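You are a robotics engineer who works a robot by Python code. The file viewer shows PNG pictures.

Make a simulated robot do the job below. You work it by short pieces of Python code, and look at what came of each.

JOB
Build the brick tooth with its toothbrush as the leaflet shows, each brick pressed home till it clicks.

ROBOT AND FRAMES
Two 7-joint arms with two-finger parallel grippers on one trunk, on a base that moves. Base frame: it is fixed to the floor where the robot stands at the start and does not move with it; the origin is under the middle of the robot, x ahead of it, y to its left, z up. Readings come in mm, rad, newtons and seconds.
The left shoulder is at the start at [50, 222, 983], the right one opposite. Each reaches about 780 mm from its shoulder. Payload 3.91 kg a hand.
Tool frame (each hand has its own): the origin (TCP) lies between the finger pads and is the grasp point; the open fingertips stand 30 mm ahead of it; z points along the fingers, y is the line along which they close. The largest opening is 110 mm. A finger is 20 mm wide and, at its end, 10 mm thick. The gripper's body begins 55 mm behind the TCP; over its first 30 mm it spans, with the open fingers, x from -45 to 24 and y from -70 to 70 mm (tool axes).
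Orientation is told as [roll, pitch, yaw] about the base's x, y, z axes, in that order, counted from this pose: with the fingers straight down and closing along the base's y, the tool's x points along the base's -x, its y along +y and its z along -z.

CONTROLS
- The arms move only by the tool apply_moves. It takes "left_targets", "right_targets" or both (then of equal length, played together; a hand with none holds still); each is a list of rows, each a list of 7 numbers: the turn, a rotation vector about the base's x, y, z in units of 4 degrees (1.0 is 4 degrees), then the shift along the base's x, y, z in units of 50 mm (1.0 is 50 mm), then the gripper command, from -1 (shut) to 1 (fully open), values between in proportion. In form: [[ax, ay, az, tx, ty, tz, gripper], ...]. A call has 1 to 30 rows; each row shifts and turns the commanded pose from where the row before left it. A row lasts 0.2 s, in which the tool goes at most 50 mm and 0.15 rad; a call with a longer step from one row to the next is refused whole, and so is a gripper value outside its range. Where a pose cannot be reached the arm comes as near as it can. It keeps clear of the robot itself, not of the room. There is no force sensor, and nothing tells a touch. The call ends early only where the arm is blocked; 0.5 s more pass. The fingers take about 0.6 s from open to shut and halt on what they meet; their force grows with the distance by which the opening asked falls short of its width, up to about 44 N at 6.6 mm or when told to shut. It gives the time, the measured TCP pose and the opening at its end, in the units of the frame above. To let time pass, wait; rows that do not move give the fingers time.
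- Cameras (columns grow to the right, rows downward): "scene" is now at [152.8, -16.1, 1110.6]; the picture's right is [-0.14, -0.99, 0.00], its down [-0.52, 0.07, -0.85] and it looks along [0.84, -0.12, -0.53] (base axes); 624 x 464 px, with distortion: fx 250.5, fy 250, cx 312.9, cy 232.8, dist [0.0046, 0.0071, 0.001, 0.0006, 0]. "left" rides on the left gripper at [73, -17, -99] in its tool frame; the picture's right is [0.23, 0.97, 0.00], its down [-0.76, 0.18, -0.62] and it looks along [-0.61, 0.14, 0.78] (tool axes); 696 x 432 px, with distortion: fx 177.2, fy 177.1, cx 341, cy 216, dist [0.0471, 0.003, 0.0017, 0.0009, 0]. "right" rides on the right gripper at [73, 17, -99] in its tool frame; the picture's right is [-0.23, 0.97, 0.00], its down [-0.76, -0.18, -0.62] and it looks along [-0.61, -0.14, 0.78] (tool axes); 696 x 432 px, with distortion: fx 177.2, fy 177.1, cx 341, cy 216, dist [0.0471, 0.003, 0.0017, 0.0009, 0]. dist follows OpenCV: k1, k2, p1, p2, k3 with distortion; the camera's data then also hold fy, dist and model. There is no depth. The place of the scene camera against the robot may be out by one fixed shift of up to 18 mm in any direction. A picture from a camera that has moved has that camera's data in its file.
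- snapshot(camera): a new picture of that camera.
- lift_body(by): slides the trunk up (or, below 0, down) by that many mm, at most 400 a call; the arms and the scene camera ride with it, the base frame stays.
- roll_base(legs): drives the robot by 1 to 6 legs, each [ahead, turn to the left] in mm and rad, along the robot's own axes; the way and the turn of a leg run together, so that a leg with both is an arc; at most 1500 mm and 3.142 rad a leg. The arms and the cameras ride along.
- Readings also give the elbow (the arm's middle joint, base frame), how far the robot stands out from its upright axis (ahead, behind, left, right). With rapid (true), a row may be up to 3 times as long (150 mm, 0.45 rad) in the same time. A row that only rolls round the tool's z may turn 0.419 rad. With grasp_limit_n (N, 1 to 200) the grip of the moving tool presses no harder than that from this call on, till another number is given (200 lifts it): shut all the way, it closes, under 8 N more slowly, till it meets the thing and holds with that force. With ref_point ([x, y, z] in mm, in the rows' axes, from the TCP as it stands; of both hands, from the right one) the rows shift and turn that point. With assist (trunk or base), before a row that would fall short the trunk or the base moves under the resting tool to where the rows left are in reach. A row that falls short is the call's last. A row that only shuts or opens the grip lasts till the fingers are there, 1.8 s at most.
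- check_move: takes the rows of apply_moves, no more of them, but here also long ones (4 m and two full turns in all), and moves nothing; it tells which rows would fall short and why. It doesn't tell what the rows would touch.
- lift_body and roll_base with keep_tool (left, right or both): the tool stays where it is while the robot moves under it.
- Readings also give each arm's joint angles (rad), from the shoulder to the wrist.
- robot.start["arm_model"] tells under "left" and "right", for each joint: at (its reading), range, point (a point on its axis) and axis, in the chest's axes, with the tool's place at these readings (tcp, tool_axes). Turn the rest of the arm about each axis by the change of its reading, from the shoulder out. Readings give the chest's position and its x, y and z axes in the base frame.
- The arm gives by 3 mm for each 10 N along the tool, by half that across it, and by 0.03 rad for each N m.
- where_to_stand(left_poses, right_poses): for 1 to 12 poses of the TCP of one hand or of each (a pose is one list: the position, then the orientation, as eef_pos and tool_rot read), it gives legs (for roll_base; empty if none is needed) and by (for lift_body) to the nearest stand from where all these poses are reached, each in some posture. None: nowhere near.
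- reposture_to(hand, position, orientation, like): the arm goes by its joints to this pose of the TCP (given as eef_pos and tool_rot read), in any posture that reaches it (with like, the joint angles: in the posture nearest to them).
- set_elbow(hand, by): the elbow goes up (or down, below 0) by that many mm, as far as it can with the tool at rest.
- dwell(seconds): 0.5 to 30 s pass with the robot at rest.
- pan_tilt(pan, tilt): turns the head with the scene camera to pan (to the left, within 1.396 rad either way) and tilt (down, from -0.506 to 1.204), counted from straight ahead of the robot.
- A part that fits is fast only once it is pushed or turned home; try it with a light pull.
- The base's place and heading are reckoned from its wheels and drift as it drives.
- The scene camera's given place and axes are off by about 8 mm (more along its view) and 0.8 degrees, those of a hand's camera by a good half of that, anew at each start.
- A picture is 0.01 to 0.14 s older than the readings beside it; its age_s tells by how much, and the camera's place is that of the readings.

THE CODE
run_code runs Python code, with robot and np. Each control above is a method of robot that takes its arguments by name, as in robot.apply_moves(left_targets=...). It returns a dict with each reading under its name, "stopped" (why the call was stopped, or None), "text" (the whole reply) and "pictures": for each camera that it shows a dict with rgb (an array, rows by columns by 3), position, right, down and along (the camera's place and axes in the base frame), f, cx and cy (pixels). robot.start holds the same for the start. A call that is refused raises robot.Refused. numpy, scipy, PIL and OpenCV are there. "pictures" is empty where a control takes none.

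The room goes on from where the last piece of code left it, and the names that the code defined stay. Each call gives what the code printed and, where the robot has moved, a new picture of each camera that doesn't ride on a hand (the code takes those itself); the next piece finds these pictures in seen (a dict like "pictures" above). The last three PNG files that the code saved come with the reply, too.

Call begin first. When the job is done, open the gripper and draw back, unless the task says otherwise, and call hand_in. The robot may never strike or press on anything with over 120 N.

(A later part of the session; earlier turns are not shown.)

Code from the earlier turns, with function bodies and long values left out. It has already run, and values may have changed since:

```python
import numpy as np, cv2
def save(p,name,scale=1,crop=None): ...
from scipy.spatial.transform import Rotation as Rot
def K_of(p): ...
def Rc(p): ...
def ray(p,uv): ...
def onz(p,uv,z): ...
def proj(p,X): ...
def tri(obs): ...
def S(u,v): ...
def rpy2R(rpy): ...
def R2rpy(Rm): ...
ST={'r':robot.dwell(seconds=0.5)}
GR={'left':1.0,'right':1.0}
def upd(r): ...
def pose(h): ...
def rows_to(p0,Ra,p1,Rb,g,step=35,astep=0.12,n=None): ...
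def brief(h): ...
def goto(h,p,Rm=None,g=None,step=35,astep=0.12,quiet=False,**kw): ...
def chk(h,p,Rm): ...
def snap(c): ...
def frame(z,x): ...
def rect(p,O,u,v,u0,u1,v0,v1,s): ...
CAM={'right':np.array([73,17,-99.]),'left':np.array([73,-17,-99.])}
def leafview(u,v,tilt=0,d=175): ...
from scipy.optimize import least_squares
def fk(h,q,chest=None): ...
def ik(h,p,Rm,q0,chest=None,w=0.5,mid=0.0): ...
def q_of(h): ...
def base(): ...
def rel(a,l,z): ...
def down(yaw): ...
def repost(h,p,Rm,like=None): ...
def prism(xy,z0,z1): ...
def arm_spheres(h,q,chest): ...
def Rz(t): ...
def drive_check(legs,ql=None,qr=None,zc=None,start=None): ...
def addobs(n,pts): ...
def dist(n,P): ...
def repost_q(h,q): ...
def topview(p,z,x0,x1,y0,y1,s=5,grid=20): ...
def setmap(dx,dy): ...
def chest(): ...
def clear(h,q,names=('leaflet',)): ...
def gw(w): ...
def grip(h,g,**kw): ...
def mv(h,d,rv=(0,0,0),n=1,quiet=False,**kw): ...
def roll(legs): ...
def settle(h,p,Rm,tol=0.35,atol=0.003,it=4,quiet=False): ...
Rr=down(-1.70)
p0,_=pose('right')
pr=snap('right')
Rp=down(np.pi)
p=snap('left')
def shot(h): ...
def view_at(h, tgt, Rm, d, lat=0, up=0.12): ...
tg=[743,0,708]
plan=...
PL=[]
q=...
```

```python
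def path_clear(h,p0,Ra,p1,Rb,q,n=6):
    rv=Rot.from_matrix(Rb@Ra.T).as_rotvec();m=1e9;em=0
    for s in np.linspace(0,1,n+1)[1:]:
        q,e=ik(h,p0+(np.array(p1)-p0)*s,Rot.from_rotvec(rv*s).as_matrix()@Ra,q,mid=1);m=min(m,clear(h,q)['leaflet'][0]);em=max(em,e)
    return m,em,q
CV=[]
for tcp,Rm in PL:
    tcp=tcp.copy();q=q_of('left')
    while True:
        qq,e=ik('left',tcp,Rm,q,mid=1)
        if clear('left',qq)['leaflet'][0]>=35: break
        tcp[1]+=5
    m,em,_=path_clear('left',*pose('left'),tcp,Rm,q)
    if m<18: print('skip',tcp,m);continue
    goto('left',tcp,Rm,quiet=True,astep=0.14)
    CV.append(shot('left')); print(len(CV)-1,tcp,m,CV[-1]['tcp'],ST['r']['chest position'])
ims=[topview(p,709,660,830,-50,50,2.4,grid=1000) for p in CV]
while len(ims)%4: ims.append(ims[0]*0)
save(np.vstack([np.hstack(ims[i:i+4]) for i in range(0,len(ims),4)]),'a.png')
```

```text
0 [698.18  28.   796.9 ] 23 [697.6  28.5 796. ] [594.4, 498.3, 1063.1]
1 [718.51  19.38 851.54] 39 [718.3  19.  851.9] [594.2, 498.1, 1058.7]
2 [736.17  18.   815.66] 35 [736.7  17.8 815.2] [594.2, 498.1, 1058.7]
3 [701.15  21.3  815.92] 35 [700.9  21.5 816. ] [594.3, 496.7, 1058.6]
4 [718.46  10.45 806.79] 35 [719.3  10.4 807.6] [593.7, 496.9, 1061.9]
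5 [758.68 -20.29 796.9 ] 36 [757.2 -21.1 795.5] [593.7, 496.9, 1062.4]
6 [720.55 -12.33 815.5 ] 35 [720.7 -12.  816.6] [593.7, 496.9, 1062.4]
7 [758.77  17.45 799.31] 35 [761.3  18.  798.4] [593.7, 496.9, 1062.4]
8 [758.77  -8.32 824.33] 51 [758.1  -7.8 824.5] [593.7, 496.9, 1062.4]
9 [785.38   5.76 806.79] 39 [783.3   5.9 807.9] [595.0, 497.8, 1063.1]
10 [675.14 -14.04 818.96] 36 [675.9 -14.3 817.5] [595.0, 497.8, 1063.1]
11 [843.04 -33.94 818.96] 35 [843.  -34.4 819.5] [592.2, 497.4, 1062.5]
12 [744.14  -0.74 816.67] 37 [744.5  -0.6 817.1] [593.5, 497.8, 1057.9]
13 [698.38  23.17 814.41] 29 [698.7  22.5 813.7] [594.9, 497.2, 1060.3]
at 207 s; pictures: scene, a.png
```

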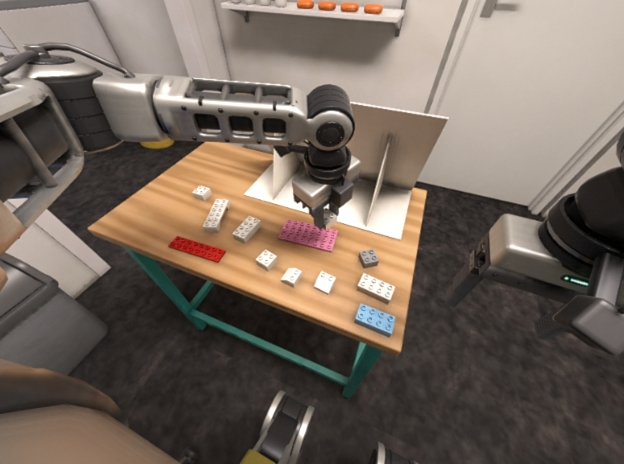

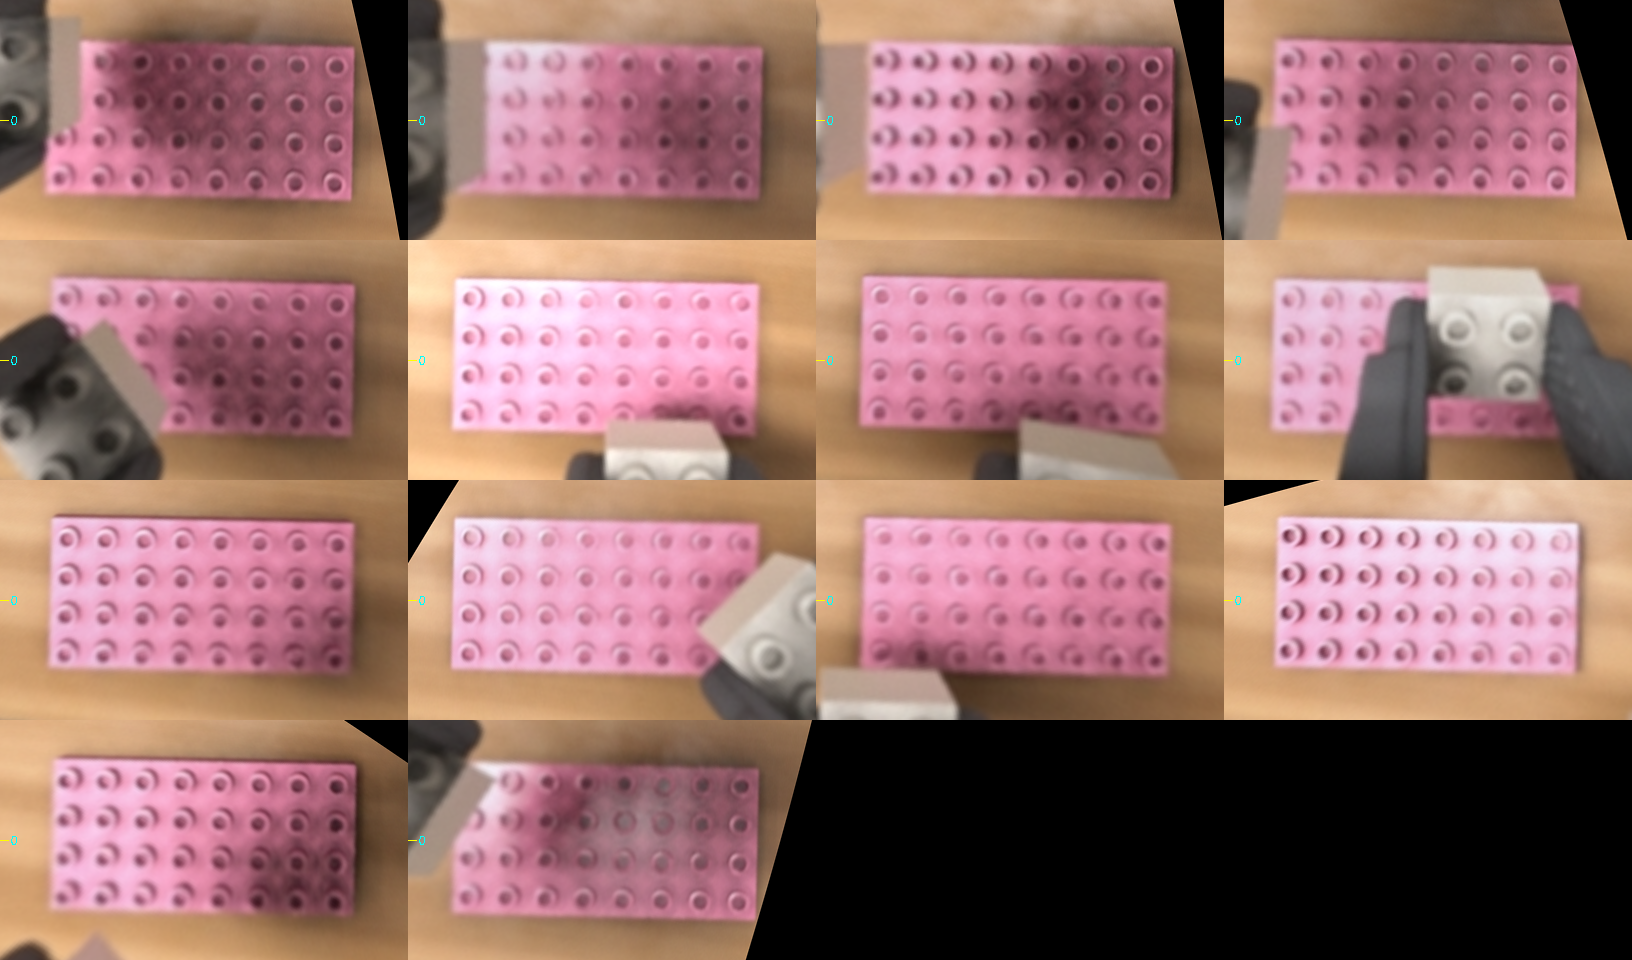

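```python
from scipy.ndimage import map_coordinates, gaussian_filter1d
# given mount, from the pictures
def mount(ps):
    Rs=Rot.from_matrix([p['R'].T@Rc(p) for p in ps]);ts=np.array([p['R'].T@(p['position']-p['tcp']) for p in ps])
    Rm=Rs.mean();print('mount',ts.mean(0),ts.std(0),(Rs*Rm.inv()).as_rotvec().std(0)*1000);return Rm.as_matrix(),ts.mean(0)
MG={'left':mount(CV)}
CAL={'left':np.zeros(6),'right':np.zeros(6)}  # shift (tool axes, mm), turn (tool axes, rad)
def toolpose(p):
    Rm,tm=MG[p['hand']];Rt=Rc(p)@Rm.T
    return 0.5*(p['position']-Rt@tm+p['tcp']),Rt
def campose(p,cal=None,dv=None):
    if 'hand' not in p: return np.array(p['position'],float),Rc(p)
    cal=CAL[p['hand']] if cal is None else cal
    Rm,tm=MG[p['hand']];t,Rt=toolpose(p)
    if dv is not None: t=t+dv[:3];Rt=Rot.from_rotvec(dv[3:]).as_matrix()@Rt
    return t+Rt@(tm+cal[:3]),Rt@Rot.from_rotvec(cal[3:6]).as_matrix()@Rm
def pj(p,X,cp):
    c=(X-cp[0])@cp[1];x=c[:,0]/c[:,2];y=c[:,1]/c[:,2];k1,k2,p1,p2,k3=p['dist'];r2=x*x+y*y;f=1+k1*r2+k2*r2*r2+k3*r2**3
    return np.c_[p['f']*(x*f+2*p1*x*y+p2*(r2+2*x*x))+p['cx'],p['fy']*(y*f+p1*(r2+2*y*y)+2*p2*x*y)+p['cy']]
def cal_pic(p,dv=None):
    c,Rm=campose(p,dv=dv);q=dict(p);q.pop('hand',None);q.update(position=c,right=Rm[:,0],down=Rm[:,1],along=Rm[:,2]);return q
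def occl(c,X,boxes):
    m=np.zeros(len(X),bool)
    for o,Rb,lo,hi in boxes:
        a=Rb.T@(c-o);b=(X-o)@Rb;d=b-a;d[np.abs(d)<1e-9]=1e-9
        t1=(np.array(lo)-a)/d;t2=(np.array(hi)-a)/d
        tn=np.minimum(t1,t2).max(1);tf=np.maximum(t1,t2).min(1)
        m|=(tn<tf)&(tn<0.999)&(tf>0)
    return m
def gripboxes(p,mg=2.5,held=None):
    t,Rt=toolpose(p);w=p['w']/2;B=[]
    for s in(1,-1):
        ys=sorted([s*(w-mg),s*(w+11+mg)]);B.append((t,Rt,(-10-mg,ys[0],-60),(10+mg,ys[1],30+mg)))
        ys=sorted([s*(w-mg),s*(w+20+mg)]);B.append((t,Rt,(-12-mg,ys[0],-60),(12+mg,ys[1],5+mg)))
    B.append((t,Rt,(-48,-73,-120),(27,73,-50)))
    if held is not None: B.append((t,Rt,np.array(held[0])-mg,np.array(held[1])+mg))
    return B
def search(img,uv,nrm,rng,sign=None,step=0.25):
    s=np.arange(-rng-1.5,rng+1.51,step);tg=np.c_[-nrm[:,1],nrm[:,0]];acc=0
    for k in(-1,0,1):
        P=uv[:,None]+s[None,:,None]*nrm[:,None]+k*0.8*tg[:,None]
        acc=acc+np.stack([map_coordinates(img[...,c],[P[...,1],P[...,0]],order=3,mode='nearest',prefilter=False) for c in range(img.shape[2])],-1)/3
    g=gaussian_filter1d(acc,0.35/step,axis=1,order=1)/step
    g=np.linalg.norm(g,axis=2) if sign is None else g[...,0]*sign
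    k=int(1.5/step);gi=g[:,k:-k];i=gi.argmax(1)+k;r=np.arange(len(uv))
    a,b,c=g[r,i-1],g[r,i],g[r,i+1];ok=(b>=a)&(b>=c);off=s[i]+step*0.5*(a-c)/np.minimum(a-2*b+c,-1e-9)
    return np.where(ok,off,0),np.where(ok,b,0)
from scipy.ndimage import spline_filter
def prep(p,mode):
    if ('_'+mode) not in p:
        a=p['rgb'].astype(float)
        if mode=='pink': a=(a[...,2]-a[...,1])[...,None]
        p['_'+mode]=np.stack([spline_filter(a[...,c],3) for c in range(a.shape[2])],-1)
    return p['_'+mode]
def inimg(p,uv,m=5): return (uv[:,0]>m)&(uv[:,0]<p['rgb'].shape[1]-m)&(uv[:,1]>m)&(uv[:,1]<p['rgb'].shape[0]-m)
# plate: x,y,theta,ztop,thickness,half length,half width
def plate_pts(P,idx):
    side,s,bot=idx[:,0].astype(int),idx[:,1],idx[:,2];a,b=P[5],P[6]
    N=np.array([[1,0],[-1,0],[0,1],[0,-1.]])[side];T=np.c_[-N[:,1],N[:,0]]
    L=(N+T*s[:,None])*np.array([a,b]);Rq=Rz(P[2])
    return np.c_[L,-bot*P[4]]@Rq.T+[P[0],P[1],P[3]],np.c_[T,0*s]@Rq.T,np.c_[N,0*s]@Rq.T
def plate_obs(p,P,cp,rng,boxes):
    idx=np.array([(k,s,0) for k in range(4) for s in np.linspace(-0.93,0.93,20 if k<2 else 40)],float)
    X,T,N=plate_pts(P,idx);view=cp[0]-X;out=(view*N).sum(1)/view[:,2];idx[:,2]=out>0
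    X,T,N=plate_pts(P,idx);uv=pj(p,X,cp);t=pj(p,X+T*0.5,cp)-uv;t/=np.linalg.norm(t,axis=1,keepdims=True);n=np.c_[-t[:,1],t[:,0]]
    n*=np.sign(((pj(p,X+N*0.5,cp)-uv)*n).sum(1))[:,None]
    ok=inimg(p,uv)&~occl(cp[0],X,boxes)&(out>-0.6)
    off,g=search(prep(p,'pink'),uv[ok],n[ok],rng,sign=-1);k=g>4
    return idx[ok][k],(uv[ok]+off[:,None]*n[ok])[k],n[ok][k]
HELD22=((-18,-16,14),(18,16,39))
def calib(views,P,cal,h,sp=0.3,sr=0.001,iters=(5,2.5,1.5),held=HELD22,fixP=False):
    n=len(views);x=np.r_[cal,P,np.zeros(6*n)]
    for rng in iters:
        ob=[plate_obs(p,x[6:13],campose(p,x[:6],x[13+6*i:19+6*i]),rng,gripboxes(p,4,held)) for i,p in enumerate(views)]
        def f(x):
            r=[]
            for i,p in enumerate(views):
                idx,uv,nn=ob[i];r.append(((pj(p,plate_pts(x[6:13],idx)[0],campose(p,x[:6],x[13+6*i:19+6*i]))-uv)*nn).sum(1)/0.4)
            dv=x[13:].reshape(-1,6)
            return np.r_[np.concatenate(r),(dv[:,:3]/sp).ravel(),(dv[:,3:]/sr).ravel(),x[:3]/5,x[3:6]/0.01,(x[10]-5)/3,(x[11]-63.9)/1,(x[12]-31.9)/1,(x[6:13]-P)*(100 if fixP else 0)]
        s=least_squares(f,x,loss='soft_l1',x_scale='jac');x=s.x
        m=sum(len(o[0]) for o in ob);print(rng,m,'rms px',np.sqrt(np.mean(s.fun[:m]**2))*0.4)
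    C=np.linalg.inv(s.jac.T@s.jac);sd=np.sqrt(np.diag(C))
    print('cal',x[:3],x[3:6]*1000,'sd',sd[:3],sd[3:6]*1000);print('plate',x[6:13],'theta',x[8],'sd',sd[6:13])
    print(x[13:].reshape(-1,6)*[1,1,1,1000,1000,1000]);return x
xc=calib(CV,np.array([743,0,-0.02,705,5,63.9,31.9]),np.zeros(6),'left',sp=0.5,sr=0.002)
```

```text
mount [ 73.1  -17.19 -99.02] [0.93 0.64 0.79] [1.37 0.74 1.48]
5 1168 rms px 0.18419332820767248
2.5 1171 rms px 0.1932039767914901
1.5 1171 rms px 0.19321353914923195
cal [0.03 0.46 1.33] [ 6.27 -4.51  4.75] sd [0.57 0.54 0.93] [2.33 2.46 3.73]
plate [741.72   0.46  -0.03 705.34   2.05  64.06  32.16] theta -0.02614920756812716 sd [0.25 0.25 0.   0.9  0.84 0.26 0.14]
[[ 0.17 -0.28 -0.33  0.16  0.32 -0.08]
 [ 0.24 -0.35  0.1  -0.77 -0.6   0.22]
 [ 0.18  0.2   0.32 -0.39 -0.48  0.34]
 [-0.03 -0.12  0.22 -0.45 -0.1   0.67]
 [-0.33 -0.02 -0.15 -0.11  0.69  0.63]
 [ 0.82  0.34 -0.14  0.09 -0.97 -0.61]
 [ 0.15 -0.22  0.18 -0.44 -0.24 -1.51]
 [-0.49  0.12  0.03  0.2   0.59 -0.38]
 [-0.9   0.05  0.08  0.1   0.42 -1.12]
 [ 0.32 -0.22 -0.72 -0.02 -0.55  0.22]
 [ 0.1   0.03 -0.46  0.25  0.15  0.03]
 [-0.08 -0.01  0.77 -0.    1.05  0.24]
 [-0.13  0.33 -0.09  0.48  0.19 -0.38]
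 [-0.22  0.13  0.12  0.21  0.23  1.05]]
at 207 s; pictures: none, as the robot has not moved
```

```python
CAL['left']=xc[:6].copy();PLATE=xc[6:13].copy()
goto('left',[705,20,795],Rp)
def fit_view(p,P,held=HELD22,sr=0.002,sp=3):
    dv=np.zeros(6)
    for rng in(4,2,1.5):
        idx,uv,nn=plate_obs(p,P,campose(p,dv=dv),rng,gripboxes(p,4,held));X=plate_pts(P,idx)[0]
        s=least_squares(lambda d:np.r_[((pj(p,X,campose(p,dv=d))-uv)*nn).sum(1)/0.3,d[:3]/sp,d[3:]/sr],dv,loss='soft_l1',x_scale='jac');dv=s.x
    return dv
T=[];cum=np.zeros(3)
for d in [(0,0,0),(0.5,0,0),(0.5,0,0),(0.5,0,0),(0,0.5,0),(0,0.5,0),(-1,0,0),(0,-1,0),(0,0,-1),(0,0,-5),(-5,0,0),(0,-5,0),(5,5,6),(-0.5,0,0)]:
    if any(d): mv('left',d,quiet=True)
    cum=cum+d;p=shot('left');p['cum']=cum;T.append(p)
for p in T:
    dv=fit_view(p,PLATE);t,Rt=toolpose(p);Rv=Rot.from_rotvec(dv[3:]).as_matrix()@Rt
    tip=t+dv[:3]+Rv@[0,0,90]
    print(p['cum'],'read',p['tcp']-p['cum'],'cam',p['position']-Rt@MG['left'][1]-p['cum'],'vis',tip+[0,0,90]-p['cum'],'rot',Rot.from_matrix(Rt@Rp.T).as_rotvec()*1000,Rot.from_matrix(p['R']@Rp.T).as_rotvec()*1000)
```

```text
left pos [704.1, 20.7, 795.0] rot [-0.001, 0.002, -3.141] w 30.6 stopped None t 208.2
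[0. 0. 0.] read [704.   20.9 795. ] cam [703.92  18.85 795.67] vis [704.81  20.36 795.77] rot [-1.24 -0.34 -0.87] [-1.   -2.   -1.59]
[0.5 0.  0. ] read [705.5  20.6 794.4] cam [706.47  20.35 795.35] vis [705.33  20.62 795.49] rot [-1.8  -2.18 -2.96] [-1.   -2.   -1.59]
[1. 0. 0.] read [705.   20.5 794.5] cam [705.96  20.35 795.45] vis [704.86  20.63 795.62] rot [-1.83 -2.18 -3.04] [-1.   -2.   -1.59]
[1.5 0.  0. ] read [705.1  20.  794.5] cam [705.8   20.95 794.35] vis [705.22  20.89 795.54] rot [-1.57 -3.49 -2.66] [-1.   -2.   -1.59]
[1.5 0.5 0. ] read [705.1  19.5 794.5] cam [705.8   20.33 794.35] vis [705.3   20.42 795.56] rot [-1.7  -3.5  -2.55] [-1.   -2.   -1.59]
[1.5 1.  0. ] read [705.1  19.  794.6] cam [705.8   19.83 794.45] vis [705.22  19.89 795.51] rot [-1.73 -3.5  -2.64] [-1.   -2.   -1.59]
[0.5 1.  0. ] read [704.3  21.8 794.6] cam [705.03  19.55 795.85] vis [705.07  20.38 795.94] rot [-1.8  -0.8  -2.97] [-1.   -2.   -1.59]
[0.5 0.  0. ] read [705.5  21.3 795.9] cam [705.36  19.68 795.95] vis [705.21  20.45 796.05] rot [-1.74 -2.12 -3.27] [-1.   -2.   -1.59]
[ 0.5  0.  -1. ] read [704.3  21.7 794.3] cam [706.17  20.55 794.94] vis [705.19  20.47 796.  ] rot [ 0.52 -3.11 -2.54] [-1.   -2.   -1.59]
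[ 0.5  0.  -6. ] read [705.2  19.7 794.2] cam [705.46  20.94 795.51] vis [705.18  20.54 795.91] rot [-1.68 -1.32 -4.11] [-1.   -4.   -1.59]
[-4.5  0.  -6. ] read [704.3  21.7 795.2] cam [706.03  21.14 794.93] vis [704.88  20.73 795.92] rot [-1.05 -0.86 -3.14] [-1.   -2.   -3.59]
[-4.5 -5.  -6. ] read [705.3  20.1 794.4] cam [704.74  20.2  794.64] vis [705.2   20.64 796.07] rot [-2.35  0.33 -1.63] [-1.   -2.   -1.59]
[0.5 0.  0. ] read [706.   19.1 794.7] cam [705.49  19.59 794.3 ] vis [705.39  19.91 795.9 ] rot [-1.68 -1.52 -3.38] [-1.   -2.   -1.59]
[0. 0. 0.] read [706.4  19.1 794.7] cam [705.88  19.61 794.3 ] vis [705.77  19.93 795.85] rot [-1.7  -1.48 -3.72] [-1.   -2.   -1.59]
at 221 s; pictures: scene
```

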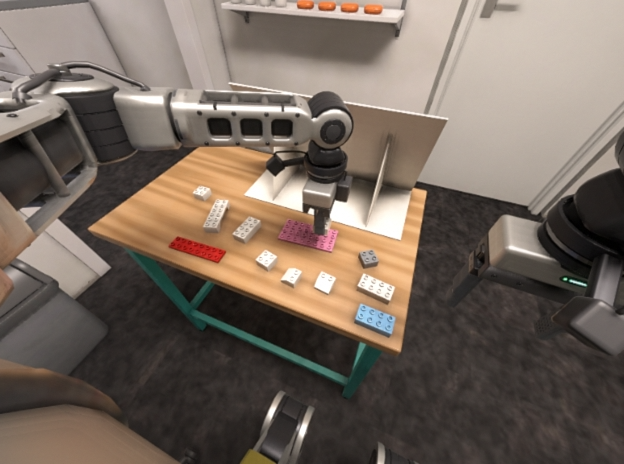

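```python
# commanded-pose tracking
CMD={}
def est_cmd(h,ps):
    CMD[h]=(np.mean([toolpose(p)[0]-p['cum']+ps[-1]['cum'] for p in ps],0),Rot.from_matrix([toolpose(p)[1] for p in ps]).mean().as_matrix())
est_cmd('left',T);print(CMD['left'][0],Rot.from_matrix(CMD['left'][1]@Rp.T).as_rotvec()*1000)
CMD['right']=pose('right')
def send(h,rows,**kw):
    for i in range(0,len(rows),30):
        ch=rows[i:i+30];r=upd(robot.apply_moves(**{h+'_targets':[[float(v) for v in w] for w in ch]},**kw))
        p,Rm=CMD[h]
        for w in ch: p=p+np.array(w[3:6])*50;Rm=Rot.from_rotvec(np.array(w[:3])*np.radians(4)).as_matrix()@Rm
        CMD[h]=(p,Rm)
        extra=[l for l in r['text'].split('\n') if any(k in l for k in('reach','short','stopped','blocked','commanded'))]
        if r['stopped'] or extra:
            print('!!',r['stopped'],extra);CMD[h]=pose(h);r['bad']=True;return r
    return r
def go(h,p,Rm=None,g=None,step=35,astep=0.13,n=None,quiet=False,**kw):
    p0,Ra=CMD[h];Rm=Ra if Rm is None else Rm
    if g is not None: GR[h]=g
    r=send(h,rows_to(p0,Ra,p,Rm,GR[h],step,astep,n),**kw)
    if not quiet:
        m,Rq=pose(h);print(h,'cmd',CMD[h][0],'err',m-CMD[h][0],Rot.from_matrix(Rq@CMD[h][1].T).as_rotvec()*1000,'w',r[h+'_width'])
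    return r
def by(h,d,**kw): return go(h,CMD[h][0]+np.array(d,float),**kw)
def hand_sph(h,t,Rm,w):
    L=[((0,0,-190),62),((0,0,-135),50),((-10,38,-82),42),((-10,-38,-82),42),(CAM[h]+np.array([8,0,-10]),30),((0,w/2+6,18),15),((0,-w/2-6,18),15),((0,w/2+9,-10),17),((0,-w/2-9,-10),17),((0,w/2+9,-40),18),((0,-w/2-9,-40),18)]
    return np.array([list(t+Rm@np.array(a,float))+[r] for a,r in L])
LS=np.vstack([hand_sph('left',np.array([x,0,z]),Rp,50) for x in(692,742,792) for z in(745,790,840,880)])
Rm_r=np.array([[-0.23,0.97,0],[-0.76,-0.18,-0.62],[-0.61,-0.14,0.78]]).T;U,_,Vt=np.linalg.svd(Rm_r);Rm_r=U@Vt
pr=snap('right')
TG=np.array([(x,16,z) for x in(675,810) for z in(703,830)]+[(742,16,740)],float)
rng=np.random.default_rng(0);res=[]
for it in range(60000):
    c=np.array([rng.uniform(560,780),rng.uniform(90,260),rng.uniform(755,810)])
    az=rng.uniform(-2.6,-0.2);el=rng.uniform(-1.2,0.1);z=np.array([np.cos(az)*np.cos(el),np.sin(az)*np.cos(el),np.sin(el)])
    Rm=frame(z,[0,0,-1])@Rz(rng.uniform(-1.7,1.7));t=c-Rm@CAM['right'];cp=(c,Rm@Rm_r)
    if (((TG-c)@cp[1])[:,2]<40).any(): continue
    uv=pj(pr,TG,cp)
    if not inimg(pr,uv,12).all(): continue
    S=hand_sph('right',t,Rm,110)
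    if (S[:,2]-S[:,3]).min()<738: continue
    if (np.linalg.norm(S[:,None,:3]-LS[None,:,:3],axis=2)-S[:,None,3]-LS[None,:,3]).min()<12: continue
    if occl(c,TG,[(t,Rm,(-48,-73,-120),(27,73,-50))]).any(): continue
    if np.linalg.norm(S[0,:3]-rel(50,-222,1060))>570: continue
    G=np.array([(x,16,z) for x in(690,742,795) for z in(706,745,785,820)],float)
    oc=occl(c,G,[(t,Rm,(-12,53,-60),(12,75,32)),(t,Rm,(-12,-75,-60),(12,-53,32))]).sum()
    rs=np.linalg.norm(pj(pr,G+[0,0,1],cp)-pj(pr,G,cp),axis=1)
    res.append((rs.mean()*(1-0.1*oc),rs.min(),oc,c,t,Rm))
res.sort(key=lambda a:-a[0])
for a in res[:8]:
    q,e=ik('right',a[4],a[5],q_of('right'),mid=1);print(round(a[0],2),round(a[1],2),a[2],a[3],a[4],a[5][:,2],a[5][:,0],round(e,1),clear('right',q),q)
```

```text
[705.32  20.25 794.84] [-1.53 -1.86 -2.82]
1.39 0.79 0 [637.18 250.59 794.82] [707.34 168.33 855.89] [ 0.89 -0.45 -0.01] [ 0.15  0.32 -0.94] 0.0 {'leaflet': (188, 17)} [ 0.33  0.29 -1.14  2.02 -2.8   0.32 -2.69]
1.16 0.71 0 [640.14 247.8  783.35] [725.95 171.15 830.06] [ 0.8  -0.55 -0.25] [-0.22  0.11 -0.97] 22.6 {'leaflet': (181, 17)} [ 0.37  0.2  -1.14  2.02 -2.84  0.67 -2.98]
1.12 0.84 0 [767.13 245.57 796.91] [762.31 129.98 842.02] [-0.23 -0.94 -0.24] [-0.45  0.33 -0.83] 68.0 {'leaflet': (175, 17)} [ 1.34 -0.38 -1.9   1.65 -2.84  1.89 -1.65]
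1.11 0.84 0 [779.65 244.89 794.23] [778.14 129.12 839.09] [-0.   -0.96 -0.27] [-0.21  0.27 -0.94] 53.1 {'leaflet': (172, 17)} [ 1.4  -0.38 -1.93  1.67 -2.84  1.7  -1.37]
1.11 0.8 0 [597.84 233.42 779.7 ] [622.08 123.68 832.51] [ 0.3  -0.93 -0.2 ] [-0.14  0.16 -0.98] 16.4 {'leaflet': (159, 17)} [ 1.87 -0.38 -2.44  2.11 -2.84  1.66 -0.59]
1.09 0.87 2 [767.66 257.22 809.93] [735.58 150.17 864.05] [-0.59 -0.8  -0.1 ] [-0.51  0.47 -0.72] 115.8 {'leaflet': (166, 16)} [ 1.34 -0.38 -1.91  1.58 -2.84  1.99 -1.78]
1.09 0.82 0 [769.34 253.72 798.46] [763.1  138.39 844.07] [ 0.04 -0.96 -0.26] [-0.1   0.26 -0.96] 43.4 {'leaflet': (183, 17)} [ 1.43 -0.38 -1.96  1.73 -2.84  1.75 -1.21]
1.08 0.67 0 [572.22 222.46 800.57] [679.8  173.78 838.99] [ 0.89 -0.33 -0.32] [-0.34 -0.   -0.94] 0.0 {'leaflet': (187, 17)} [ 0.89  0.47 -1.53  2.12 -2.8   0.49 -2.66]
at 221 s; pictures: none, as the robot has not moved
```

```python
tO,RO=res[0][4].copy(),res[0][5].copy()
qO,e=ik('right',tO,RO,q_of('right'),mid=1)
pre=tO+np.array([-150,0,60])
q1,e1=ik('right',pre,RO,qO,mid=1);print(q1,e1,q_of('right'))
print(chk('right',pre,RO))
pre=tO+np.array([-60,0,80]);q1,e1=ik('right',pre,RO,qO,mid=1);print(q1,e1,fk('right',q1)[2][3])
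# joint-space path clearance
q0=q_of('right')
for s in np.linspace(0,1,8):
    q=q0+(q1-q0)*s;S=arm_spheres('right',q,chest());SL=arm_spheres('left',q_of('left'),chest())
    print(fk('right',q)[0],round((S[:,2]-S[:,3]).min()),clear('right',q),round((np.linalg.norm(S[:,None,:3]-SL[None,:,:3],axis=2)-S[:,None,3]-SL[None,:,3]).min()))
```

```text
[ 0.54  0.89 -1.09  2.35 -2.48  0.14 -2.57] 0.00692353932367166 [ 1.4   0.65 -1.36  2.18 -1.62  1.73 -1.62]
right hand would fall short: row 7, 8 (row 7: joint 4 at its end (1 is at the shoulder); short by 9.0 mm and 0.14 rad; another posture of the arm reaches the last pose; with assist the robot looks for a place from which the rows are in reach)
[ 0.45  0.45 -1.02  2.3  -2.66  0.5  -2.59] 0.00919207503945109 [237.14 360.63 820.13]
[450.92 180.43 880.3 ] 848 {'leaflet': (227, 13)} 154
[496.44 172.78 861.45] 817 {'leaflet': (228, 13)} 117
[540.25 167.76 853.68] 800 {'leaflet': (224, 14)} 88
[579.38 164.83 856.57] 798 {'leaflet': (204, 17)} 73
[611.14 163.45 868.69] 809 {'leaflet': (192, 17)} 71
[633.52 163.38 887.8 ] 799 {'leaflet': (190, 17)} 43
[645.53 164.79 911.14] 774 {'leaflet': (192, 17)} 22
[647.34 168.32 935.89] 752 {'leaflet': (197, 17)} 27
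at 221 s; pictures: scene
```

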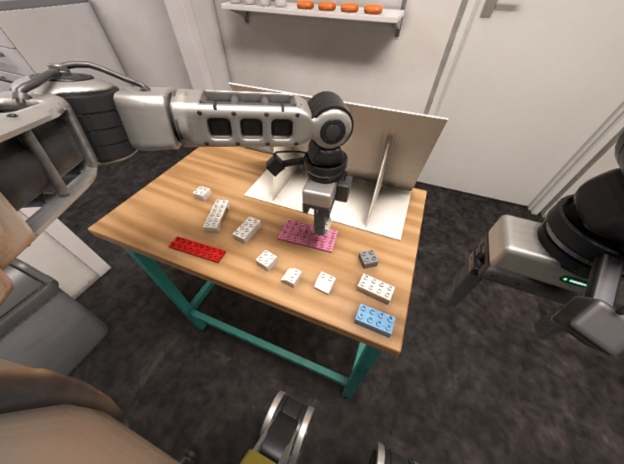

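```python
pre=tO+np.array([-150,-10,10]);q1,e1=ik('right',pre,RO,qO,mid=1);print(q1,e1,fk('right',q1)[2][3])
for s in np.linspace(0,1,6):
    q=q0+(q1-q0)*s;S=arm_spheres('right',q,chest());SL=arm_spheres('left',q_of('left'),chest())
    print(fk('right',q)[0],round((S[:,2]-S[:,3]).min()),round((dist('table',S[:,:3])-S[:,3]).min()),round((np.linalg.norm(S[:,None,:3]-SL[None,:,:3],axis=2)-S[:,None,3]-SL[None,:,3]).min()))
repost('right',pre,RO,q1);CMD['right']=(pre,RO);preO=pre
print(chk('right',tO,RO))
```

```text
[ 0.55  0.87 -1.22  2.2  -2.52 -0.02 -2.61] 0.004105407693409906 [139.07 388.95 891.56]
[450.92 180.43 880.3 ] 848 149 154
[498.21 159.13 849.87] 799 113 107
[533.31 140.3  837.93] 777 77 76
[553.71 130.24 839.68] 778 78 67
[560.68 134.92 850.36] 796 97 78
[557.34 158.32 865.89] 767 86 99
right pos [556.6, 159.6, 865.7] rot [1.538, -1.216, -2.011] w 85.2 stopped None t 223.6
q [ 0.55  0.87 -1.22  2.2  -2.56 -0.02 -2.57] elbow [137.3, 391.2, 888.8]
every row is in reach
at 224 s; pictures: scene
```

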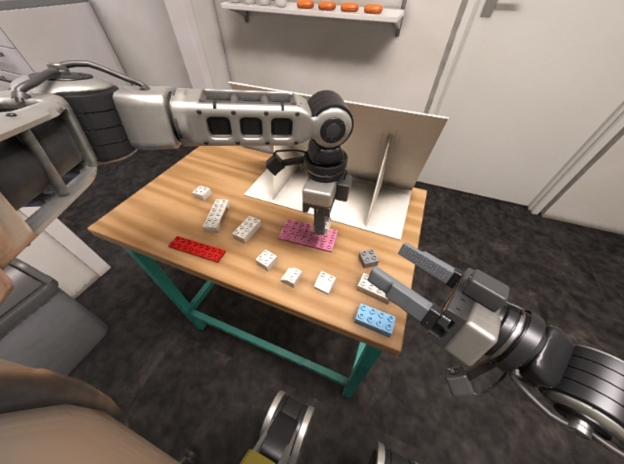

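```python
go('right',tO,RO,g=1.0,step=25)
print(q_of('right'),ST['r']['right_elbow'],ST['r']['chest position'])
pr=shot('right');save(pr,'a.png',2)
```

```text
right cmd [707.34 168.33 855.89] err [-0.84 -0.73  0.61] [-2.02 -1.68 -0.64] w 109.7
[ 0.34  0.29 -1.14  2.02 -2.81  0.32 -2.68] [287.8, 381.8, 789.6] [594.8, 497.2, 1059.3]
at 226 s; pictures: scene, a.png
```

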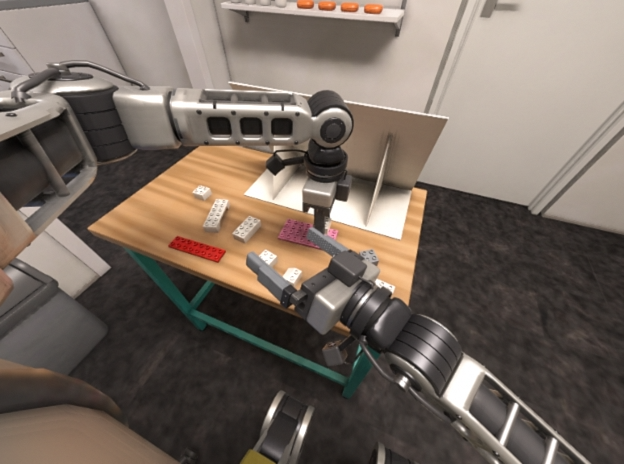

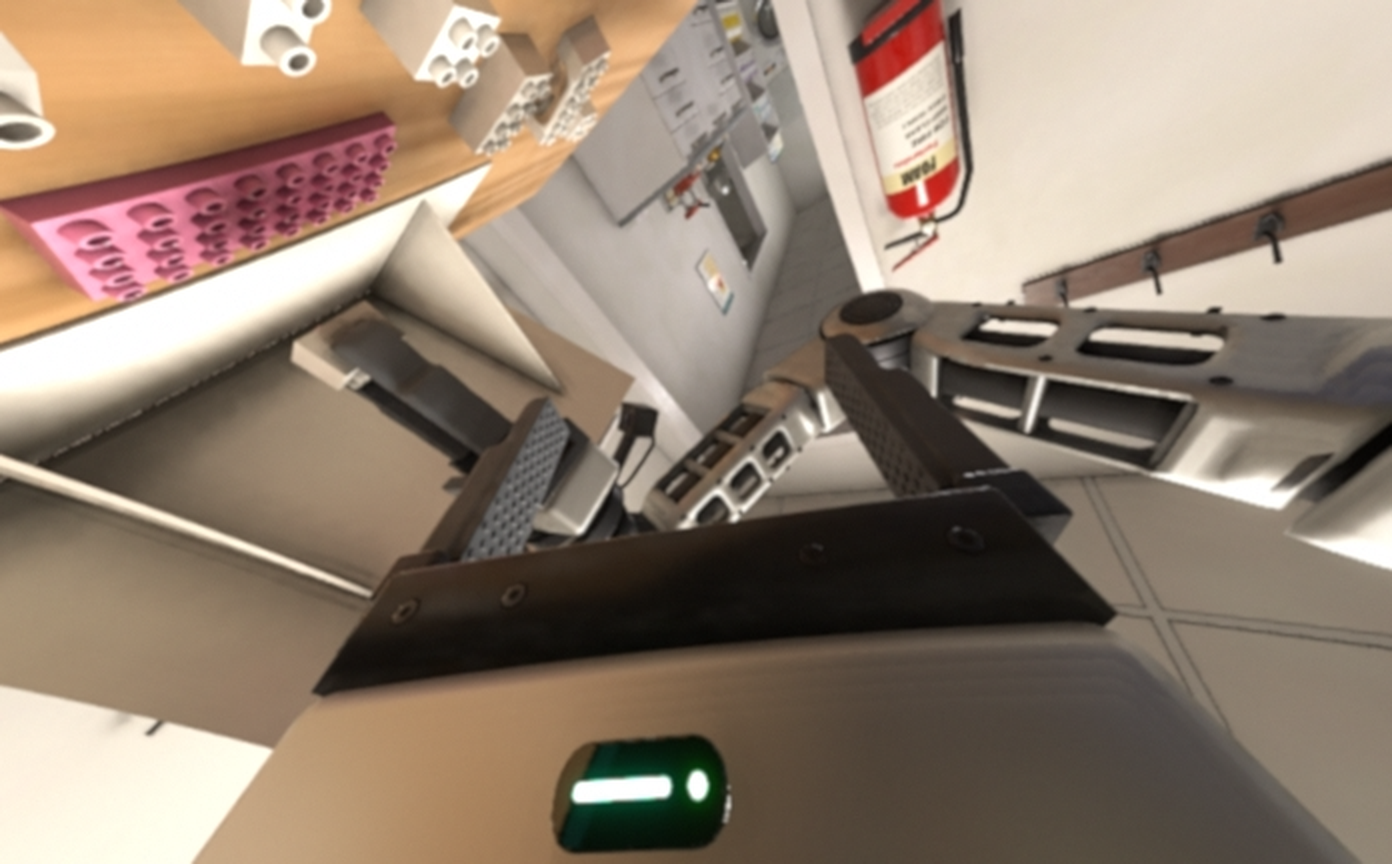

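```python
MG['right']=(Rc(pr).copy(),None);MG['right']=(RO.T@Rc(pr),CAM['right'].copy())
def virt(p,tgt,wmm,hmm,s=8,dv=None,up=(0,0,1)):
    cp=campose(p,dv=dv);z=np.array(tgt,float)-cp[0];d=np.linalg.norm(z);z/=d
    x=np.cross(z,up);x/=np.linalg.norm(x);y=np.cross(z,x)
    U,V=np.meshgrid(np.arange(-wmm/2,wmm/2,1/s),np.arange(-hmm/2,hmm/2,1/s))
    X=np.array(tgt,float)+U[...,None]*x+V[...,None]*y
    uv=pj(p,X.reshape(-1,3),cp).reshape(*U.shape,2).astype(np.float32)
    im=cv2.remap(p['rgb'],uv[...,0],uv[...,1],cv2.INTER_CUBIC)
    def to(Xw):
        r=np.array(Xw,float).reshape(-1,3)-cp[0];k=d/(r@z)
        return np.c_[(r@x*k+wmm/2)*s,(r@y*k+hmm/2)*s]
    return im,to
im,to=virt(pr,[742,10,735],170,110,8);save(im,'a.png')
im,to=virt(T[-1],[705,20,760],70,70,10,up=(-1,0,0));save(im,'b.png')
```

```text
at 226 s; pictures: a.png, b.png
```

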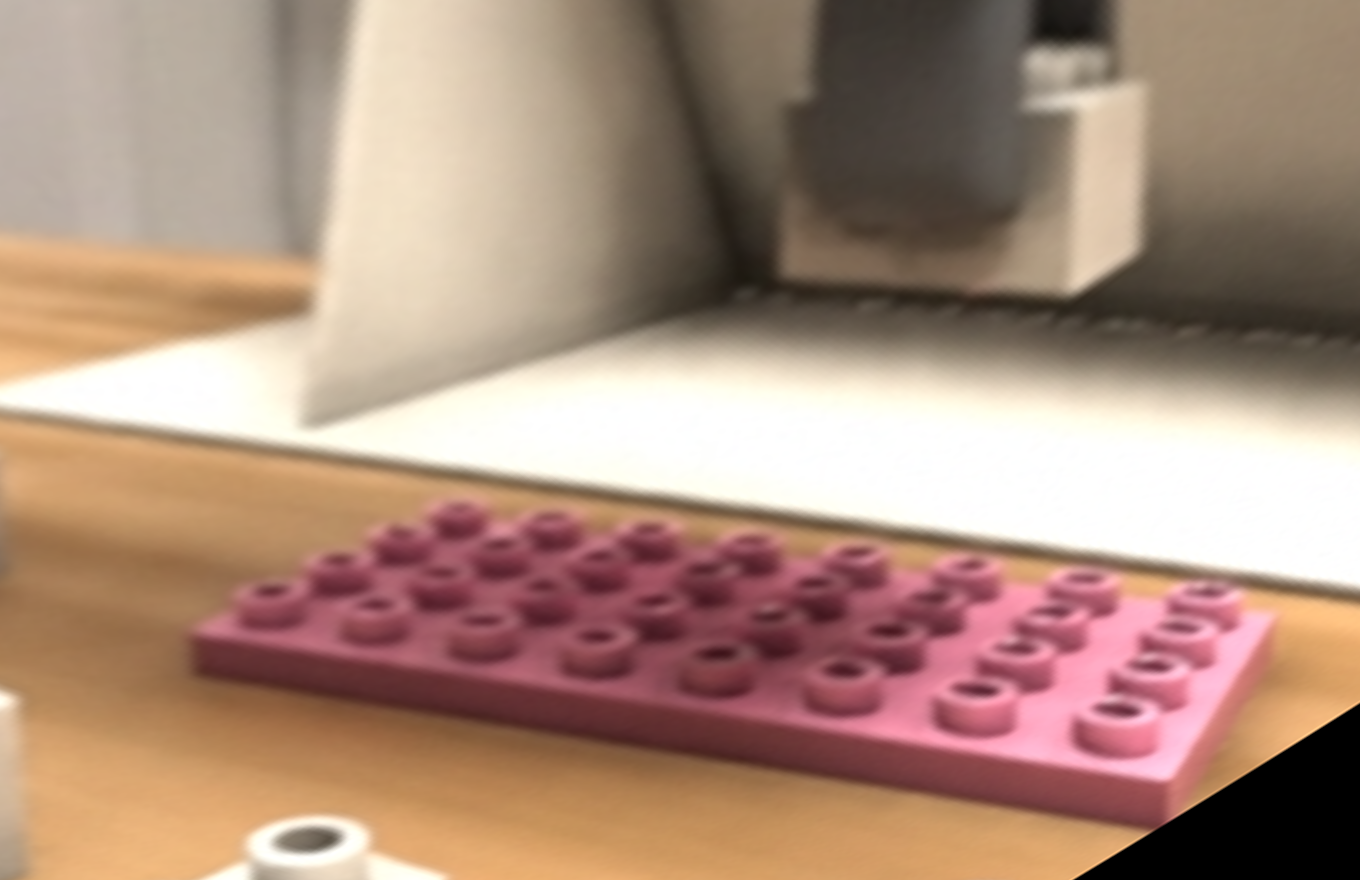

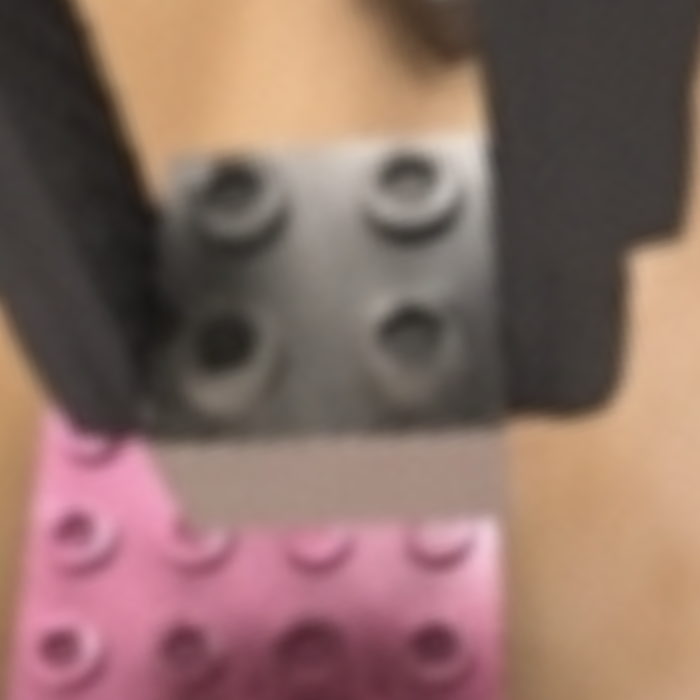

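```python
BH=19.2;SH=4.5;PT=4.8
def shape(nx,ny,kind='brick'):
    # origin: centre of the bottom face; slope goes down toward +x
    a=nx*8-0.1;b=ny*8-0.1;h=PT if kind=='plate' else BH
    if kind=='slope': prof=[(-a,0),(a,0),(a,4.0),(0,h),(-a,h)]
    else: prof=[(-a,0),(a,0),(a,h),(-a,h)]
    n=len(prof);V=np.array([(x,s*b,z) for s in(-1,1) for x,z in prof],float)
    fn=[]
    for i in range(n):
        d=np.array(prof[(i+1)%n])-prof[i];d=d/np.linalg.norm(d);fn.append(np.array([d[1],0,-d[0]]))
    E=[]
    for i in range(n):
        j=(i+1)%n
        for k,s in enumerate((-1,1)):
            if kind=='arch' and i==0:
                E.append((V[k*n+i],V[k*n+i]+[15,0,0],fn[i],np.array([0,s,0.])));E.append((V[k*n+j]-[15,0,0],V[k*n+j],fn[i],np.array([0,s,0.])))
            else: E.append((V[k*n+i],V[k*n+j],fn[i],np.array([0,s,0.])))
        E.append((V[i],V[n+i],fn[i-1],fn[i]))
    studs=np.array([((i-(nx-1)/2)*16,(j-(ny-1)/2)*16,h+SH) for i in range(nx) for j in range(ny) if not(kind=='slope' and i==1)])
    return dict(E=E,studs=studs,a=a,b=b,h=h,kind=kind)
def sample(sh,c,studs=True,ds=1.6):
    # c: camera in the object's frame
    X=[];Tn=[];kind=[]
    for A,B,n1,n2 in sh['E']:
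        v=c-(A+B)/2;v/=np.linalg.norm(v);f1,f2=n1@v,n2@v
        if max(f1,f2)<0.03: continue
        if min(f1,f2)>0 and min(f1,f2)<0.12: continue
        Ln=np.linalg.norm(B-A);m=int((Ln-3)/ds)+1
        if m<1: continue
        for s in (np.linspace(1.5,Ln-1.5,m) if m>1 else [Ln/2]): X.append(A+(B-A)*s/Ln);Tn.append((B-A)/Ln);kind.append(0)
    X=np.array(X);Tn=np.array(Tn);kind=np.array(kind)
    hid=occl(c,X,[(s,np.eye(3),(-4.9,-4.9,-SH+0.05),(4.9,4.9,1.0)) for s in sh['studs']])
    X,Tn,kind=X[~hid],Tn[~hid],kind[~hid]
    if studs:
        an=np.linspace(0,2*np.pi,12,endpoint=False);U=np.c_[np.cos(an),np.sin(an),0*an];Tt=np.c_[-np.sin(an),np.cos(an),0*an]
        for s in sh['studs']:
            X=np.vstack([X,s+U*3.1]);Tn=np.vstack([Tn,Tt]);kind=np.r_[kind,np.ones(12,int)]
    return X,Tn,kind
def edge_obs(p,cp,sh,o,Ro,rng,boxes=(),studs=False,gmin=3.0,sel=None):
    X,Tn,kind=sample(sh,Ro.T@(cp[0]-o),studs)
    if sel is not None: k=sel(X);X,Tn,kind=X[k],Tn[k],kind[k]
    Wd=X@Ro.T+o;uv=pj(p,Wd,cp);t=pj(p,Wd+0.3*Tn@Ro.T,cp)-uv;t/=np.linalg.norm(t,axis=1,keepdims=True);n=np.c_[-t[:,1],t[:,0]]
    ok=inimg(p,uv)&~occl(cp[0],Wd,boxes)&(((Wd-cp[0])@cp[1])[:,2]>20)
    if not ok.any(): return X[ok],uv[ok],n[ok],np.zeros(0)
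    off,g=search(prep(p,'rgb'),uv[ok],n[ok],rng);k=g>gmin
    w=np.minimum(1,g/15)*np.where(kind[ok]==1,0.5,1)
    return X[ok][k],(uv[ok]+off[:,None]*n[ok])[k],n[ok][k],w[k]
def draw(im,to,sh,o,Ro,c,col=(0,255,0),studs=True):
    cl=Ro.T@(c-o)
    for A,B,n1,n2 in sh['E']:
        v=cl-(A+B)/2
        if max(n1@v,n2@v)<0: continue
        P=to(np.linspace(A,B,max(2,int(np.linalg.norm(B-A)/1.0)))@Ro.T+o)
        for u in P: cv2.circle(im,(int(round(u[0])),int(round(u[1]))),1,col,-1)
    if studs:
        an=np.linspace(0,2*np.pi,16,endpoint=False);U=np.c_[np.cos(an),np.sin(an),0*an]
        for s in sh['studs']:
            for u in to((s+U*4.7)@Ro.T+o): cv2.circle(im,(int(round(u[0])),int(round(u[1]))),1,col,-1)
    return im
def rv2R(v): return Rot.from_rotvec(v).as_matrix()
FL=np.diag([1.,-1,-1])   # brick axes in the tool frame
def fit_held(ps,sh,x0,rngs=(3,2,1.2,1.2),flip=False,studs=True,sp=(5,0.7,3),sr=(0.004,0.02,0.006)):
    x=np.array(x0,float);Rb=FL@(Rz(np.pi) if flip else np.eye(3))
    for rng in rngs:
        ob=[]
        for p in ps:
            t,Rt=toolpose(p);c,Rcam=campose(p);cp=(Rt.T@(c-t),Rt.T@Rcam)
            bx=[(np.zeros(3),np.eye(3),lo,hi) for _,_,lo,hi in gripboxes(p,1.5)]
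            ob.append((p,cp)+edge_obs(p,cp,sh,x[:3],rv2R(x[3:])@Rb,rng,bx,studs))
        def f(x):
            Ro=rv2R(x[3:])@Rb
            return np.r_[np.concatenate([((pj(p,X@Ro.T+x[:3],cp)-uv)*n).sum(1)*w/0.3/np.sqrt(len(ps)) for p,cp,X,uv,n,w in ob]),(x[:3]-x0[:3])/sp,(x[3:]-x0[3:])/sr]
        s=least_squares(f,x,loss='soft_l1',x_scale='jac');x=s.x
    sd=np.sqrt(np.diag(np.linalg.inv(s.jac.T@s.jac)));print('held',x[:3],x[3:]*1000,'sd',sd[:3],sd[3:]*1000,'n',len(s.fun)-6,'rms',np.sqrt(np.mean(s.fun[:-6]**2)*len(ps))*0.3)
    return x
def held_world(p,x,flip=False,dv=None):
    t,Rt=toolpose(p)
    if dv is not None: t=t+dv[:3];Rt=rv2R(dv[3:])@Rt
    return t+Rt@x[:3],Rt@rv2R(x[3:])@FL@(Rz(np.pi) if flip else np.eye(3))
S22=shape(2,2);S24=shape(4,2);SAR=shape(6,2,'arch');SSL=shape(2,2,'slope');SPL=shape(8,4,'plate');SRED=shape(8,2,'plate')
x0=np.array([0,0,37,0,0,0.])
hx=fit_held(T[-2:],S22,x0);fit_held(T[-2:],S22,x0,studs=False);fit_held(CV[4:9],S22,x0);fit_held(CV[4:9],S22,x0,studs=False)
ims=[]
for p in (T[-1],CV[5]):
    o,Ro=held_world(p,hx);im,to=virt(p,o+[0,0,12],56,56,13,up=-Ro[:,0]);ims.append(draw(im,to,S22,o,Ro,campose(p)[0]))
save(np.hstack(ims),'b.png')
```

```text
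held [-0.43  0.05 39.78] [-2.24  9.68  0.77] sd [0.22 0.15 0.43] [4.42 4.11 3.92] n 203 rms 0.31564251473271826
held [-0.19 -0.02 39.31] [-1.59 11.79 -0.34] sd [0.26 0.18 0.53] [4.22 4.2  4.04] n 110 rms 0.3239298662478583
held [-0.05 -0.14 39.09] [ 0.98 -1.76  0.63] sd [0.21 0.14 0.42] [3.75 4.35 3.91] n 495 rms 0.36578806442743067
held [-0.1  -0.08 39.21] [ 1.78 -0.88  0.12] sd [0.27 0.18 0.56] [4.25 4.59 4.19] n 278 rms 0.40854405602013283
at 226 s; pictures: b.png
```

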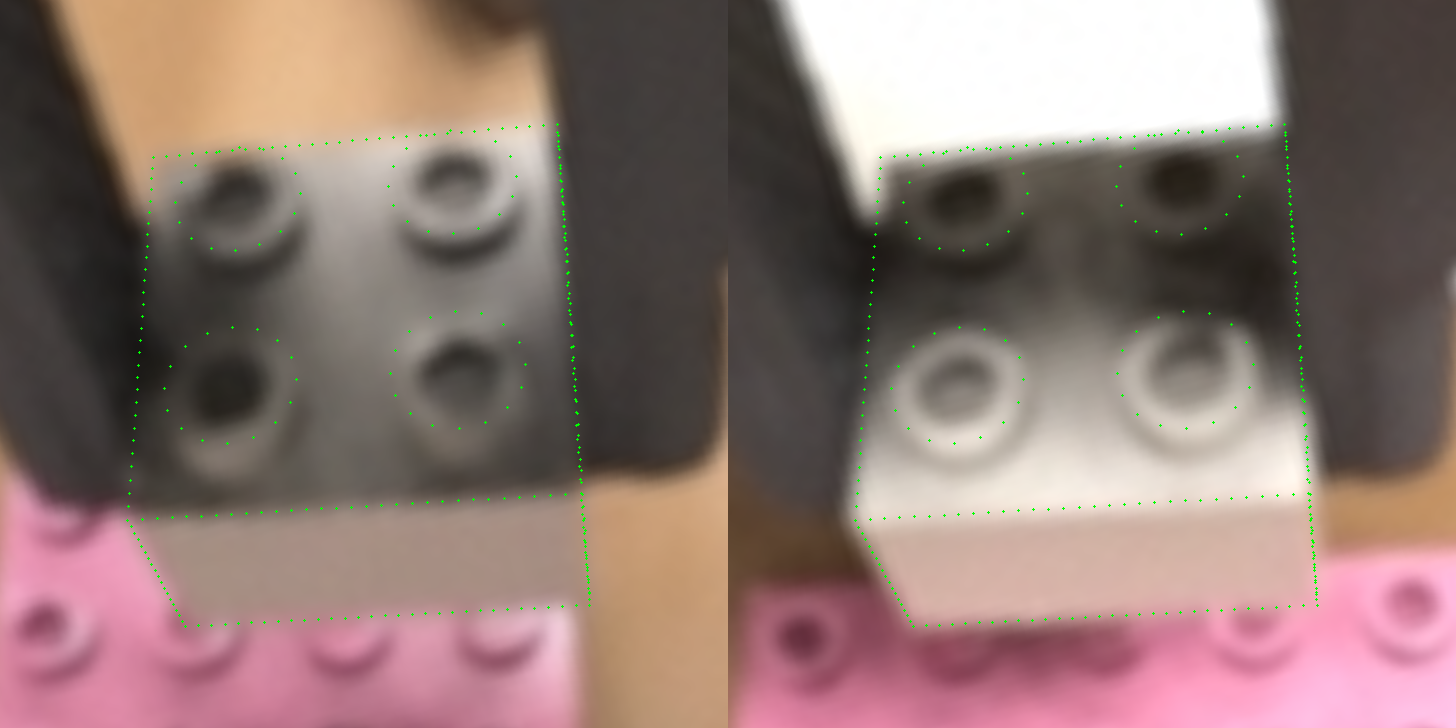

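```python
def prep(p,mode):
    if ('_l'+mode) not in p:
        a=(p['rgb']/255.)**2.2*255
        if mode=='pink': a=(a[...,2]-a[...,1])[...,None]
        p['_l'+mode]=np.stack([spline_filter(a[...,c],3) for c in range(a.shape[2])],-1)
    return p['_l'+mode]
def calib(views,P,cal,h,sp=0.45,sr=0.0012,iters=(3,1.5,1.5),held=HELD22):
    n=len(views);x=np.r_[cal,P,np.zeros(6*n)]
    for rng in iters:
        ob=[plate_obs(p,x[6:13],campose(p,x[:6],x[13+6*i:19+6*i]),rng,gripboxes(p,4,held)) for i,p in enumerate(views)]
        def f(x):
            r=[]
            for i,p in enumerate(views):
                idx,uv,nn=ob[i];r.append(((pj(p,plate_pts(x[6:13],idx)[0],campose(p,x[:6],x[13+6*i:19+6*i]))-uv)*nn).sum(1)/0.5)
            dv=x[13:].reshape(-1,6)
            return np.r_[np.concatenate(r),(dv[:,:3]/sp).ravel(),(dv[:,3:]/sr).ravel(),x[:3]/3,x[3:6]/0.008,(x[10]-4.8)/0.5,(x[11]-63.9)/0.2,(x[12]-31.9)/0.2]
        s=least_squares(f,x,loss='soft_l1',x_scale='jac');x=s.x
        m=sum(len(o[0]) for o in ob);print(rng,m,'rms px',np.sqrt(np.mean(s.fun[:m]**2))*0.5)
    C=np.linalg.inv(s.jac.T@s.jac);sd=np.sqrt(np.diag(C))
    print('cal',x[:3],x[3:6]*1000,'sd',sd[:3],sd[3:6]*1000);print('plate',x[6:13],'theta',x[8],'sd',sd[6:13]);return x
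MG['left']=mount(CV+T)
xc=calib(CV+[T[0],T[6],T[10]],PLATE,CAL['left'],'left')
CAL['left']=xc[:6].copy();PLATE=xc[6:13].copy()
hx=fit_held(T[-2:],S22,x0);fit_held(T[-2:],S22,x0,studs=False);fit_held(CV[4:9],S22,x0);hx=fit_held(CV+T[-1:],S22,x0,studs=False)
def plate_pose(P=None):
    P=PLATE if P is None else P
    return np.array([P[0],P[1],P[3]-PT]),Rz(P[2])
def fit_cam(p,objs,dv0=None,rngs=(6,4,2,1.5),sp=4,sr=0.01,boxes=(),studs=False,pr_=True):
    dv=np.zeros(6) if dv0 is None else np.array(dv0)
    for rng in rngs:
        cp=campose(p,dv=dv);ob=[]
        for i,(sh,o,Ro) in enumerate(objs):
            bx=list(boxes)+[(o2,R2,(-s2['a']-1,-s2['b']-1,0.3),(s2['a']+1,s2['b']+1,s2['h']-0.3+(SH if j>i else 0))) for j,(s2,o2,R2) in enumerate(objs) if j!=i]
            X,uv,n,w=edge_obs(p,cp,sh,o,Ro,rng,bx,studs);ob.append((X@Ro.T+o,uv,n,w))
        X,uv,n,w=[np.concatenate([o[k] for o in ob]) for k in range(4)]
        s=least_squares(lambda d:np.r_[((pj(p,X,campose(p,dv=d))-uv)*n).sum(1)*w/0.4,d[:3]/sp,d[3:]/sr],dv,loss='soft_l1',x_scale='jac');dv=s.x
    if pr_: print('cam dv',dv[:3],dv[3:]*1000,'n',len(X),'rms',np.sqrt(np.mean(s.fun[:-6]**2))*0.4)
    return dv
im,to=virt(pr,[742,10,735],170,110,8);draw(im,to,SPL,*plate_pose(),campose(pr)[0]);draw(im,to,S22,*held_world(T[-1],hx),campose(pr)[0]);save(im,'a.png')
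```

```text
mount [ 73.37 -17.07 -99.17] [0.87 0.91 0.7 ] [1.1  1.1  1.34]
3 1412 rms px 0.15965718594136974
1.5 1408 rms px 0.1515912293789431
1.5 1411 rms px 0.15170228793977247
cal [0.54 0.82 1.06] [ 7.61 -7.2   3.17] sd [0.51 0.48 0.84] [2.06 2.18 3.25]
plate [741.85   0.41  -0.02 705.3    0.37  63.66  31.63] theta -0.024424400118355363 sd [0.22 0.23 0.   0.82 0.82 0.21 0.12]
held [ 0.38  0.37 38.43] [-2.09  1.52 -0.21] sd [0.2  0.14 0.37] [4.3  3.96 3.79] n 203 rms 0.27453862894830244
held [ 0.31  0.41 38.63] [-1.56  3.61 -0.92] sd [0.24 0.17 0.46] [4.2  4.05 3.99] n 112 rms 0.30986824913723915
held [ 0.24  0.22 38.41] [  1.13 -12.4   -0.47] sd [0.19 0.13 0.38] [3.77 3.97 3.73] n 486 rms 0.2497243948718594
held [ 0.29  0.19 38.45] [ 0.69 -5.91  0.21] sd [0.22 0.15 0.43] [3.81 3.89 3.79] n 839 rms 0.28346387918677807
at 226 s; pictures: a.png
```

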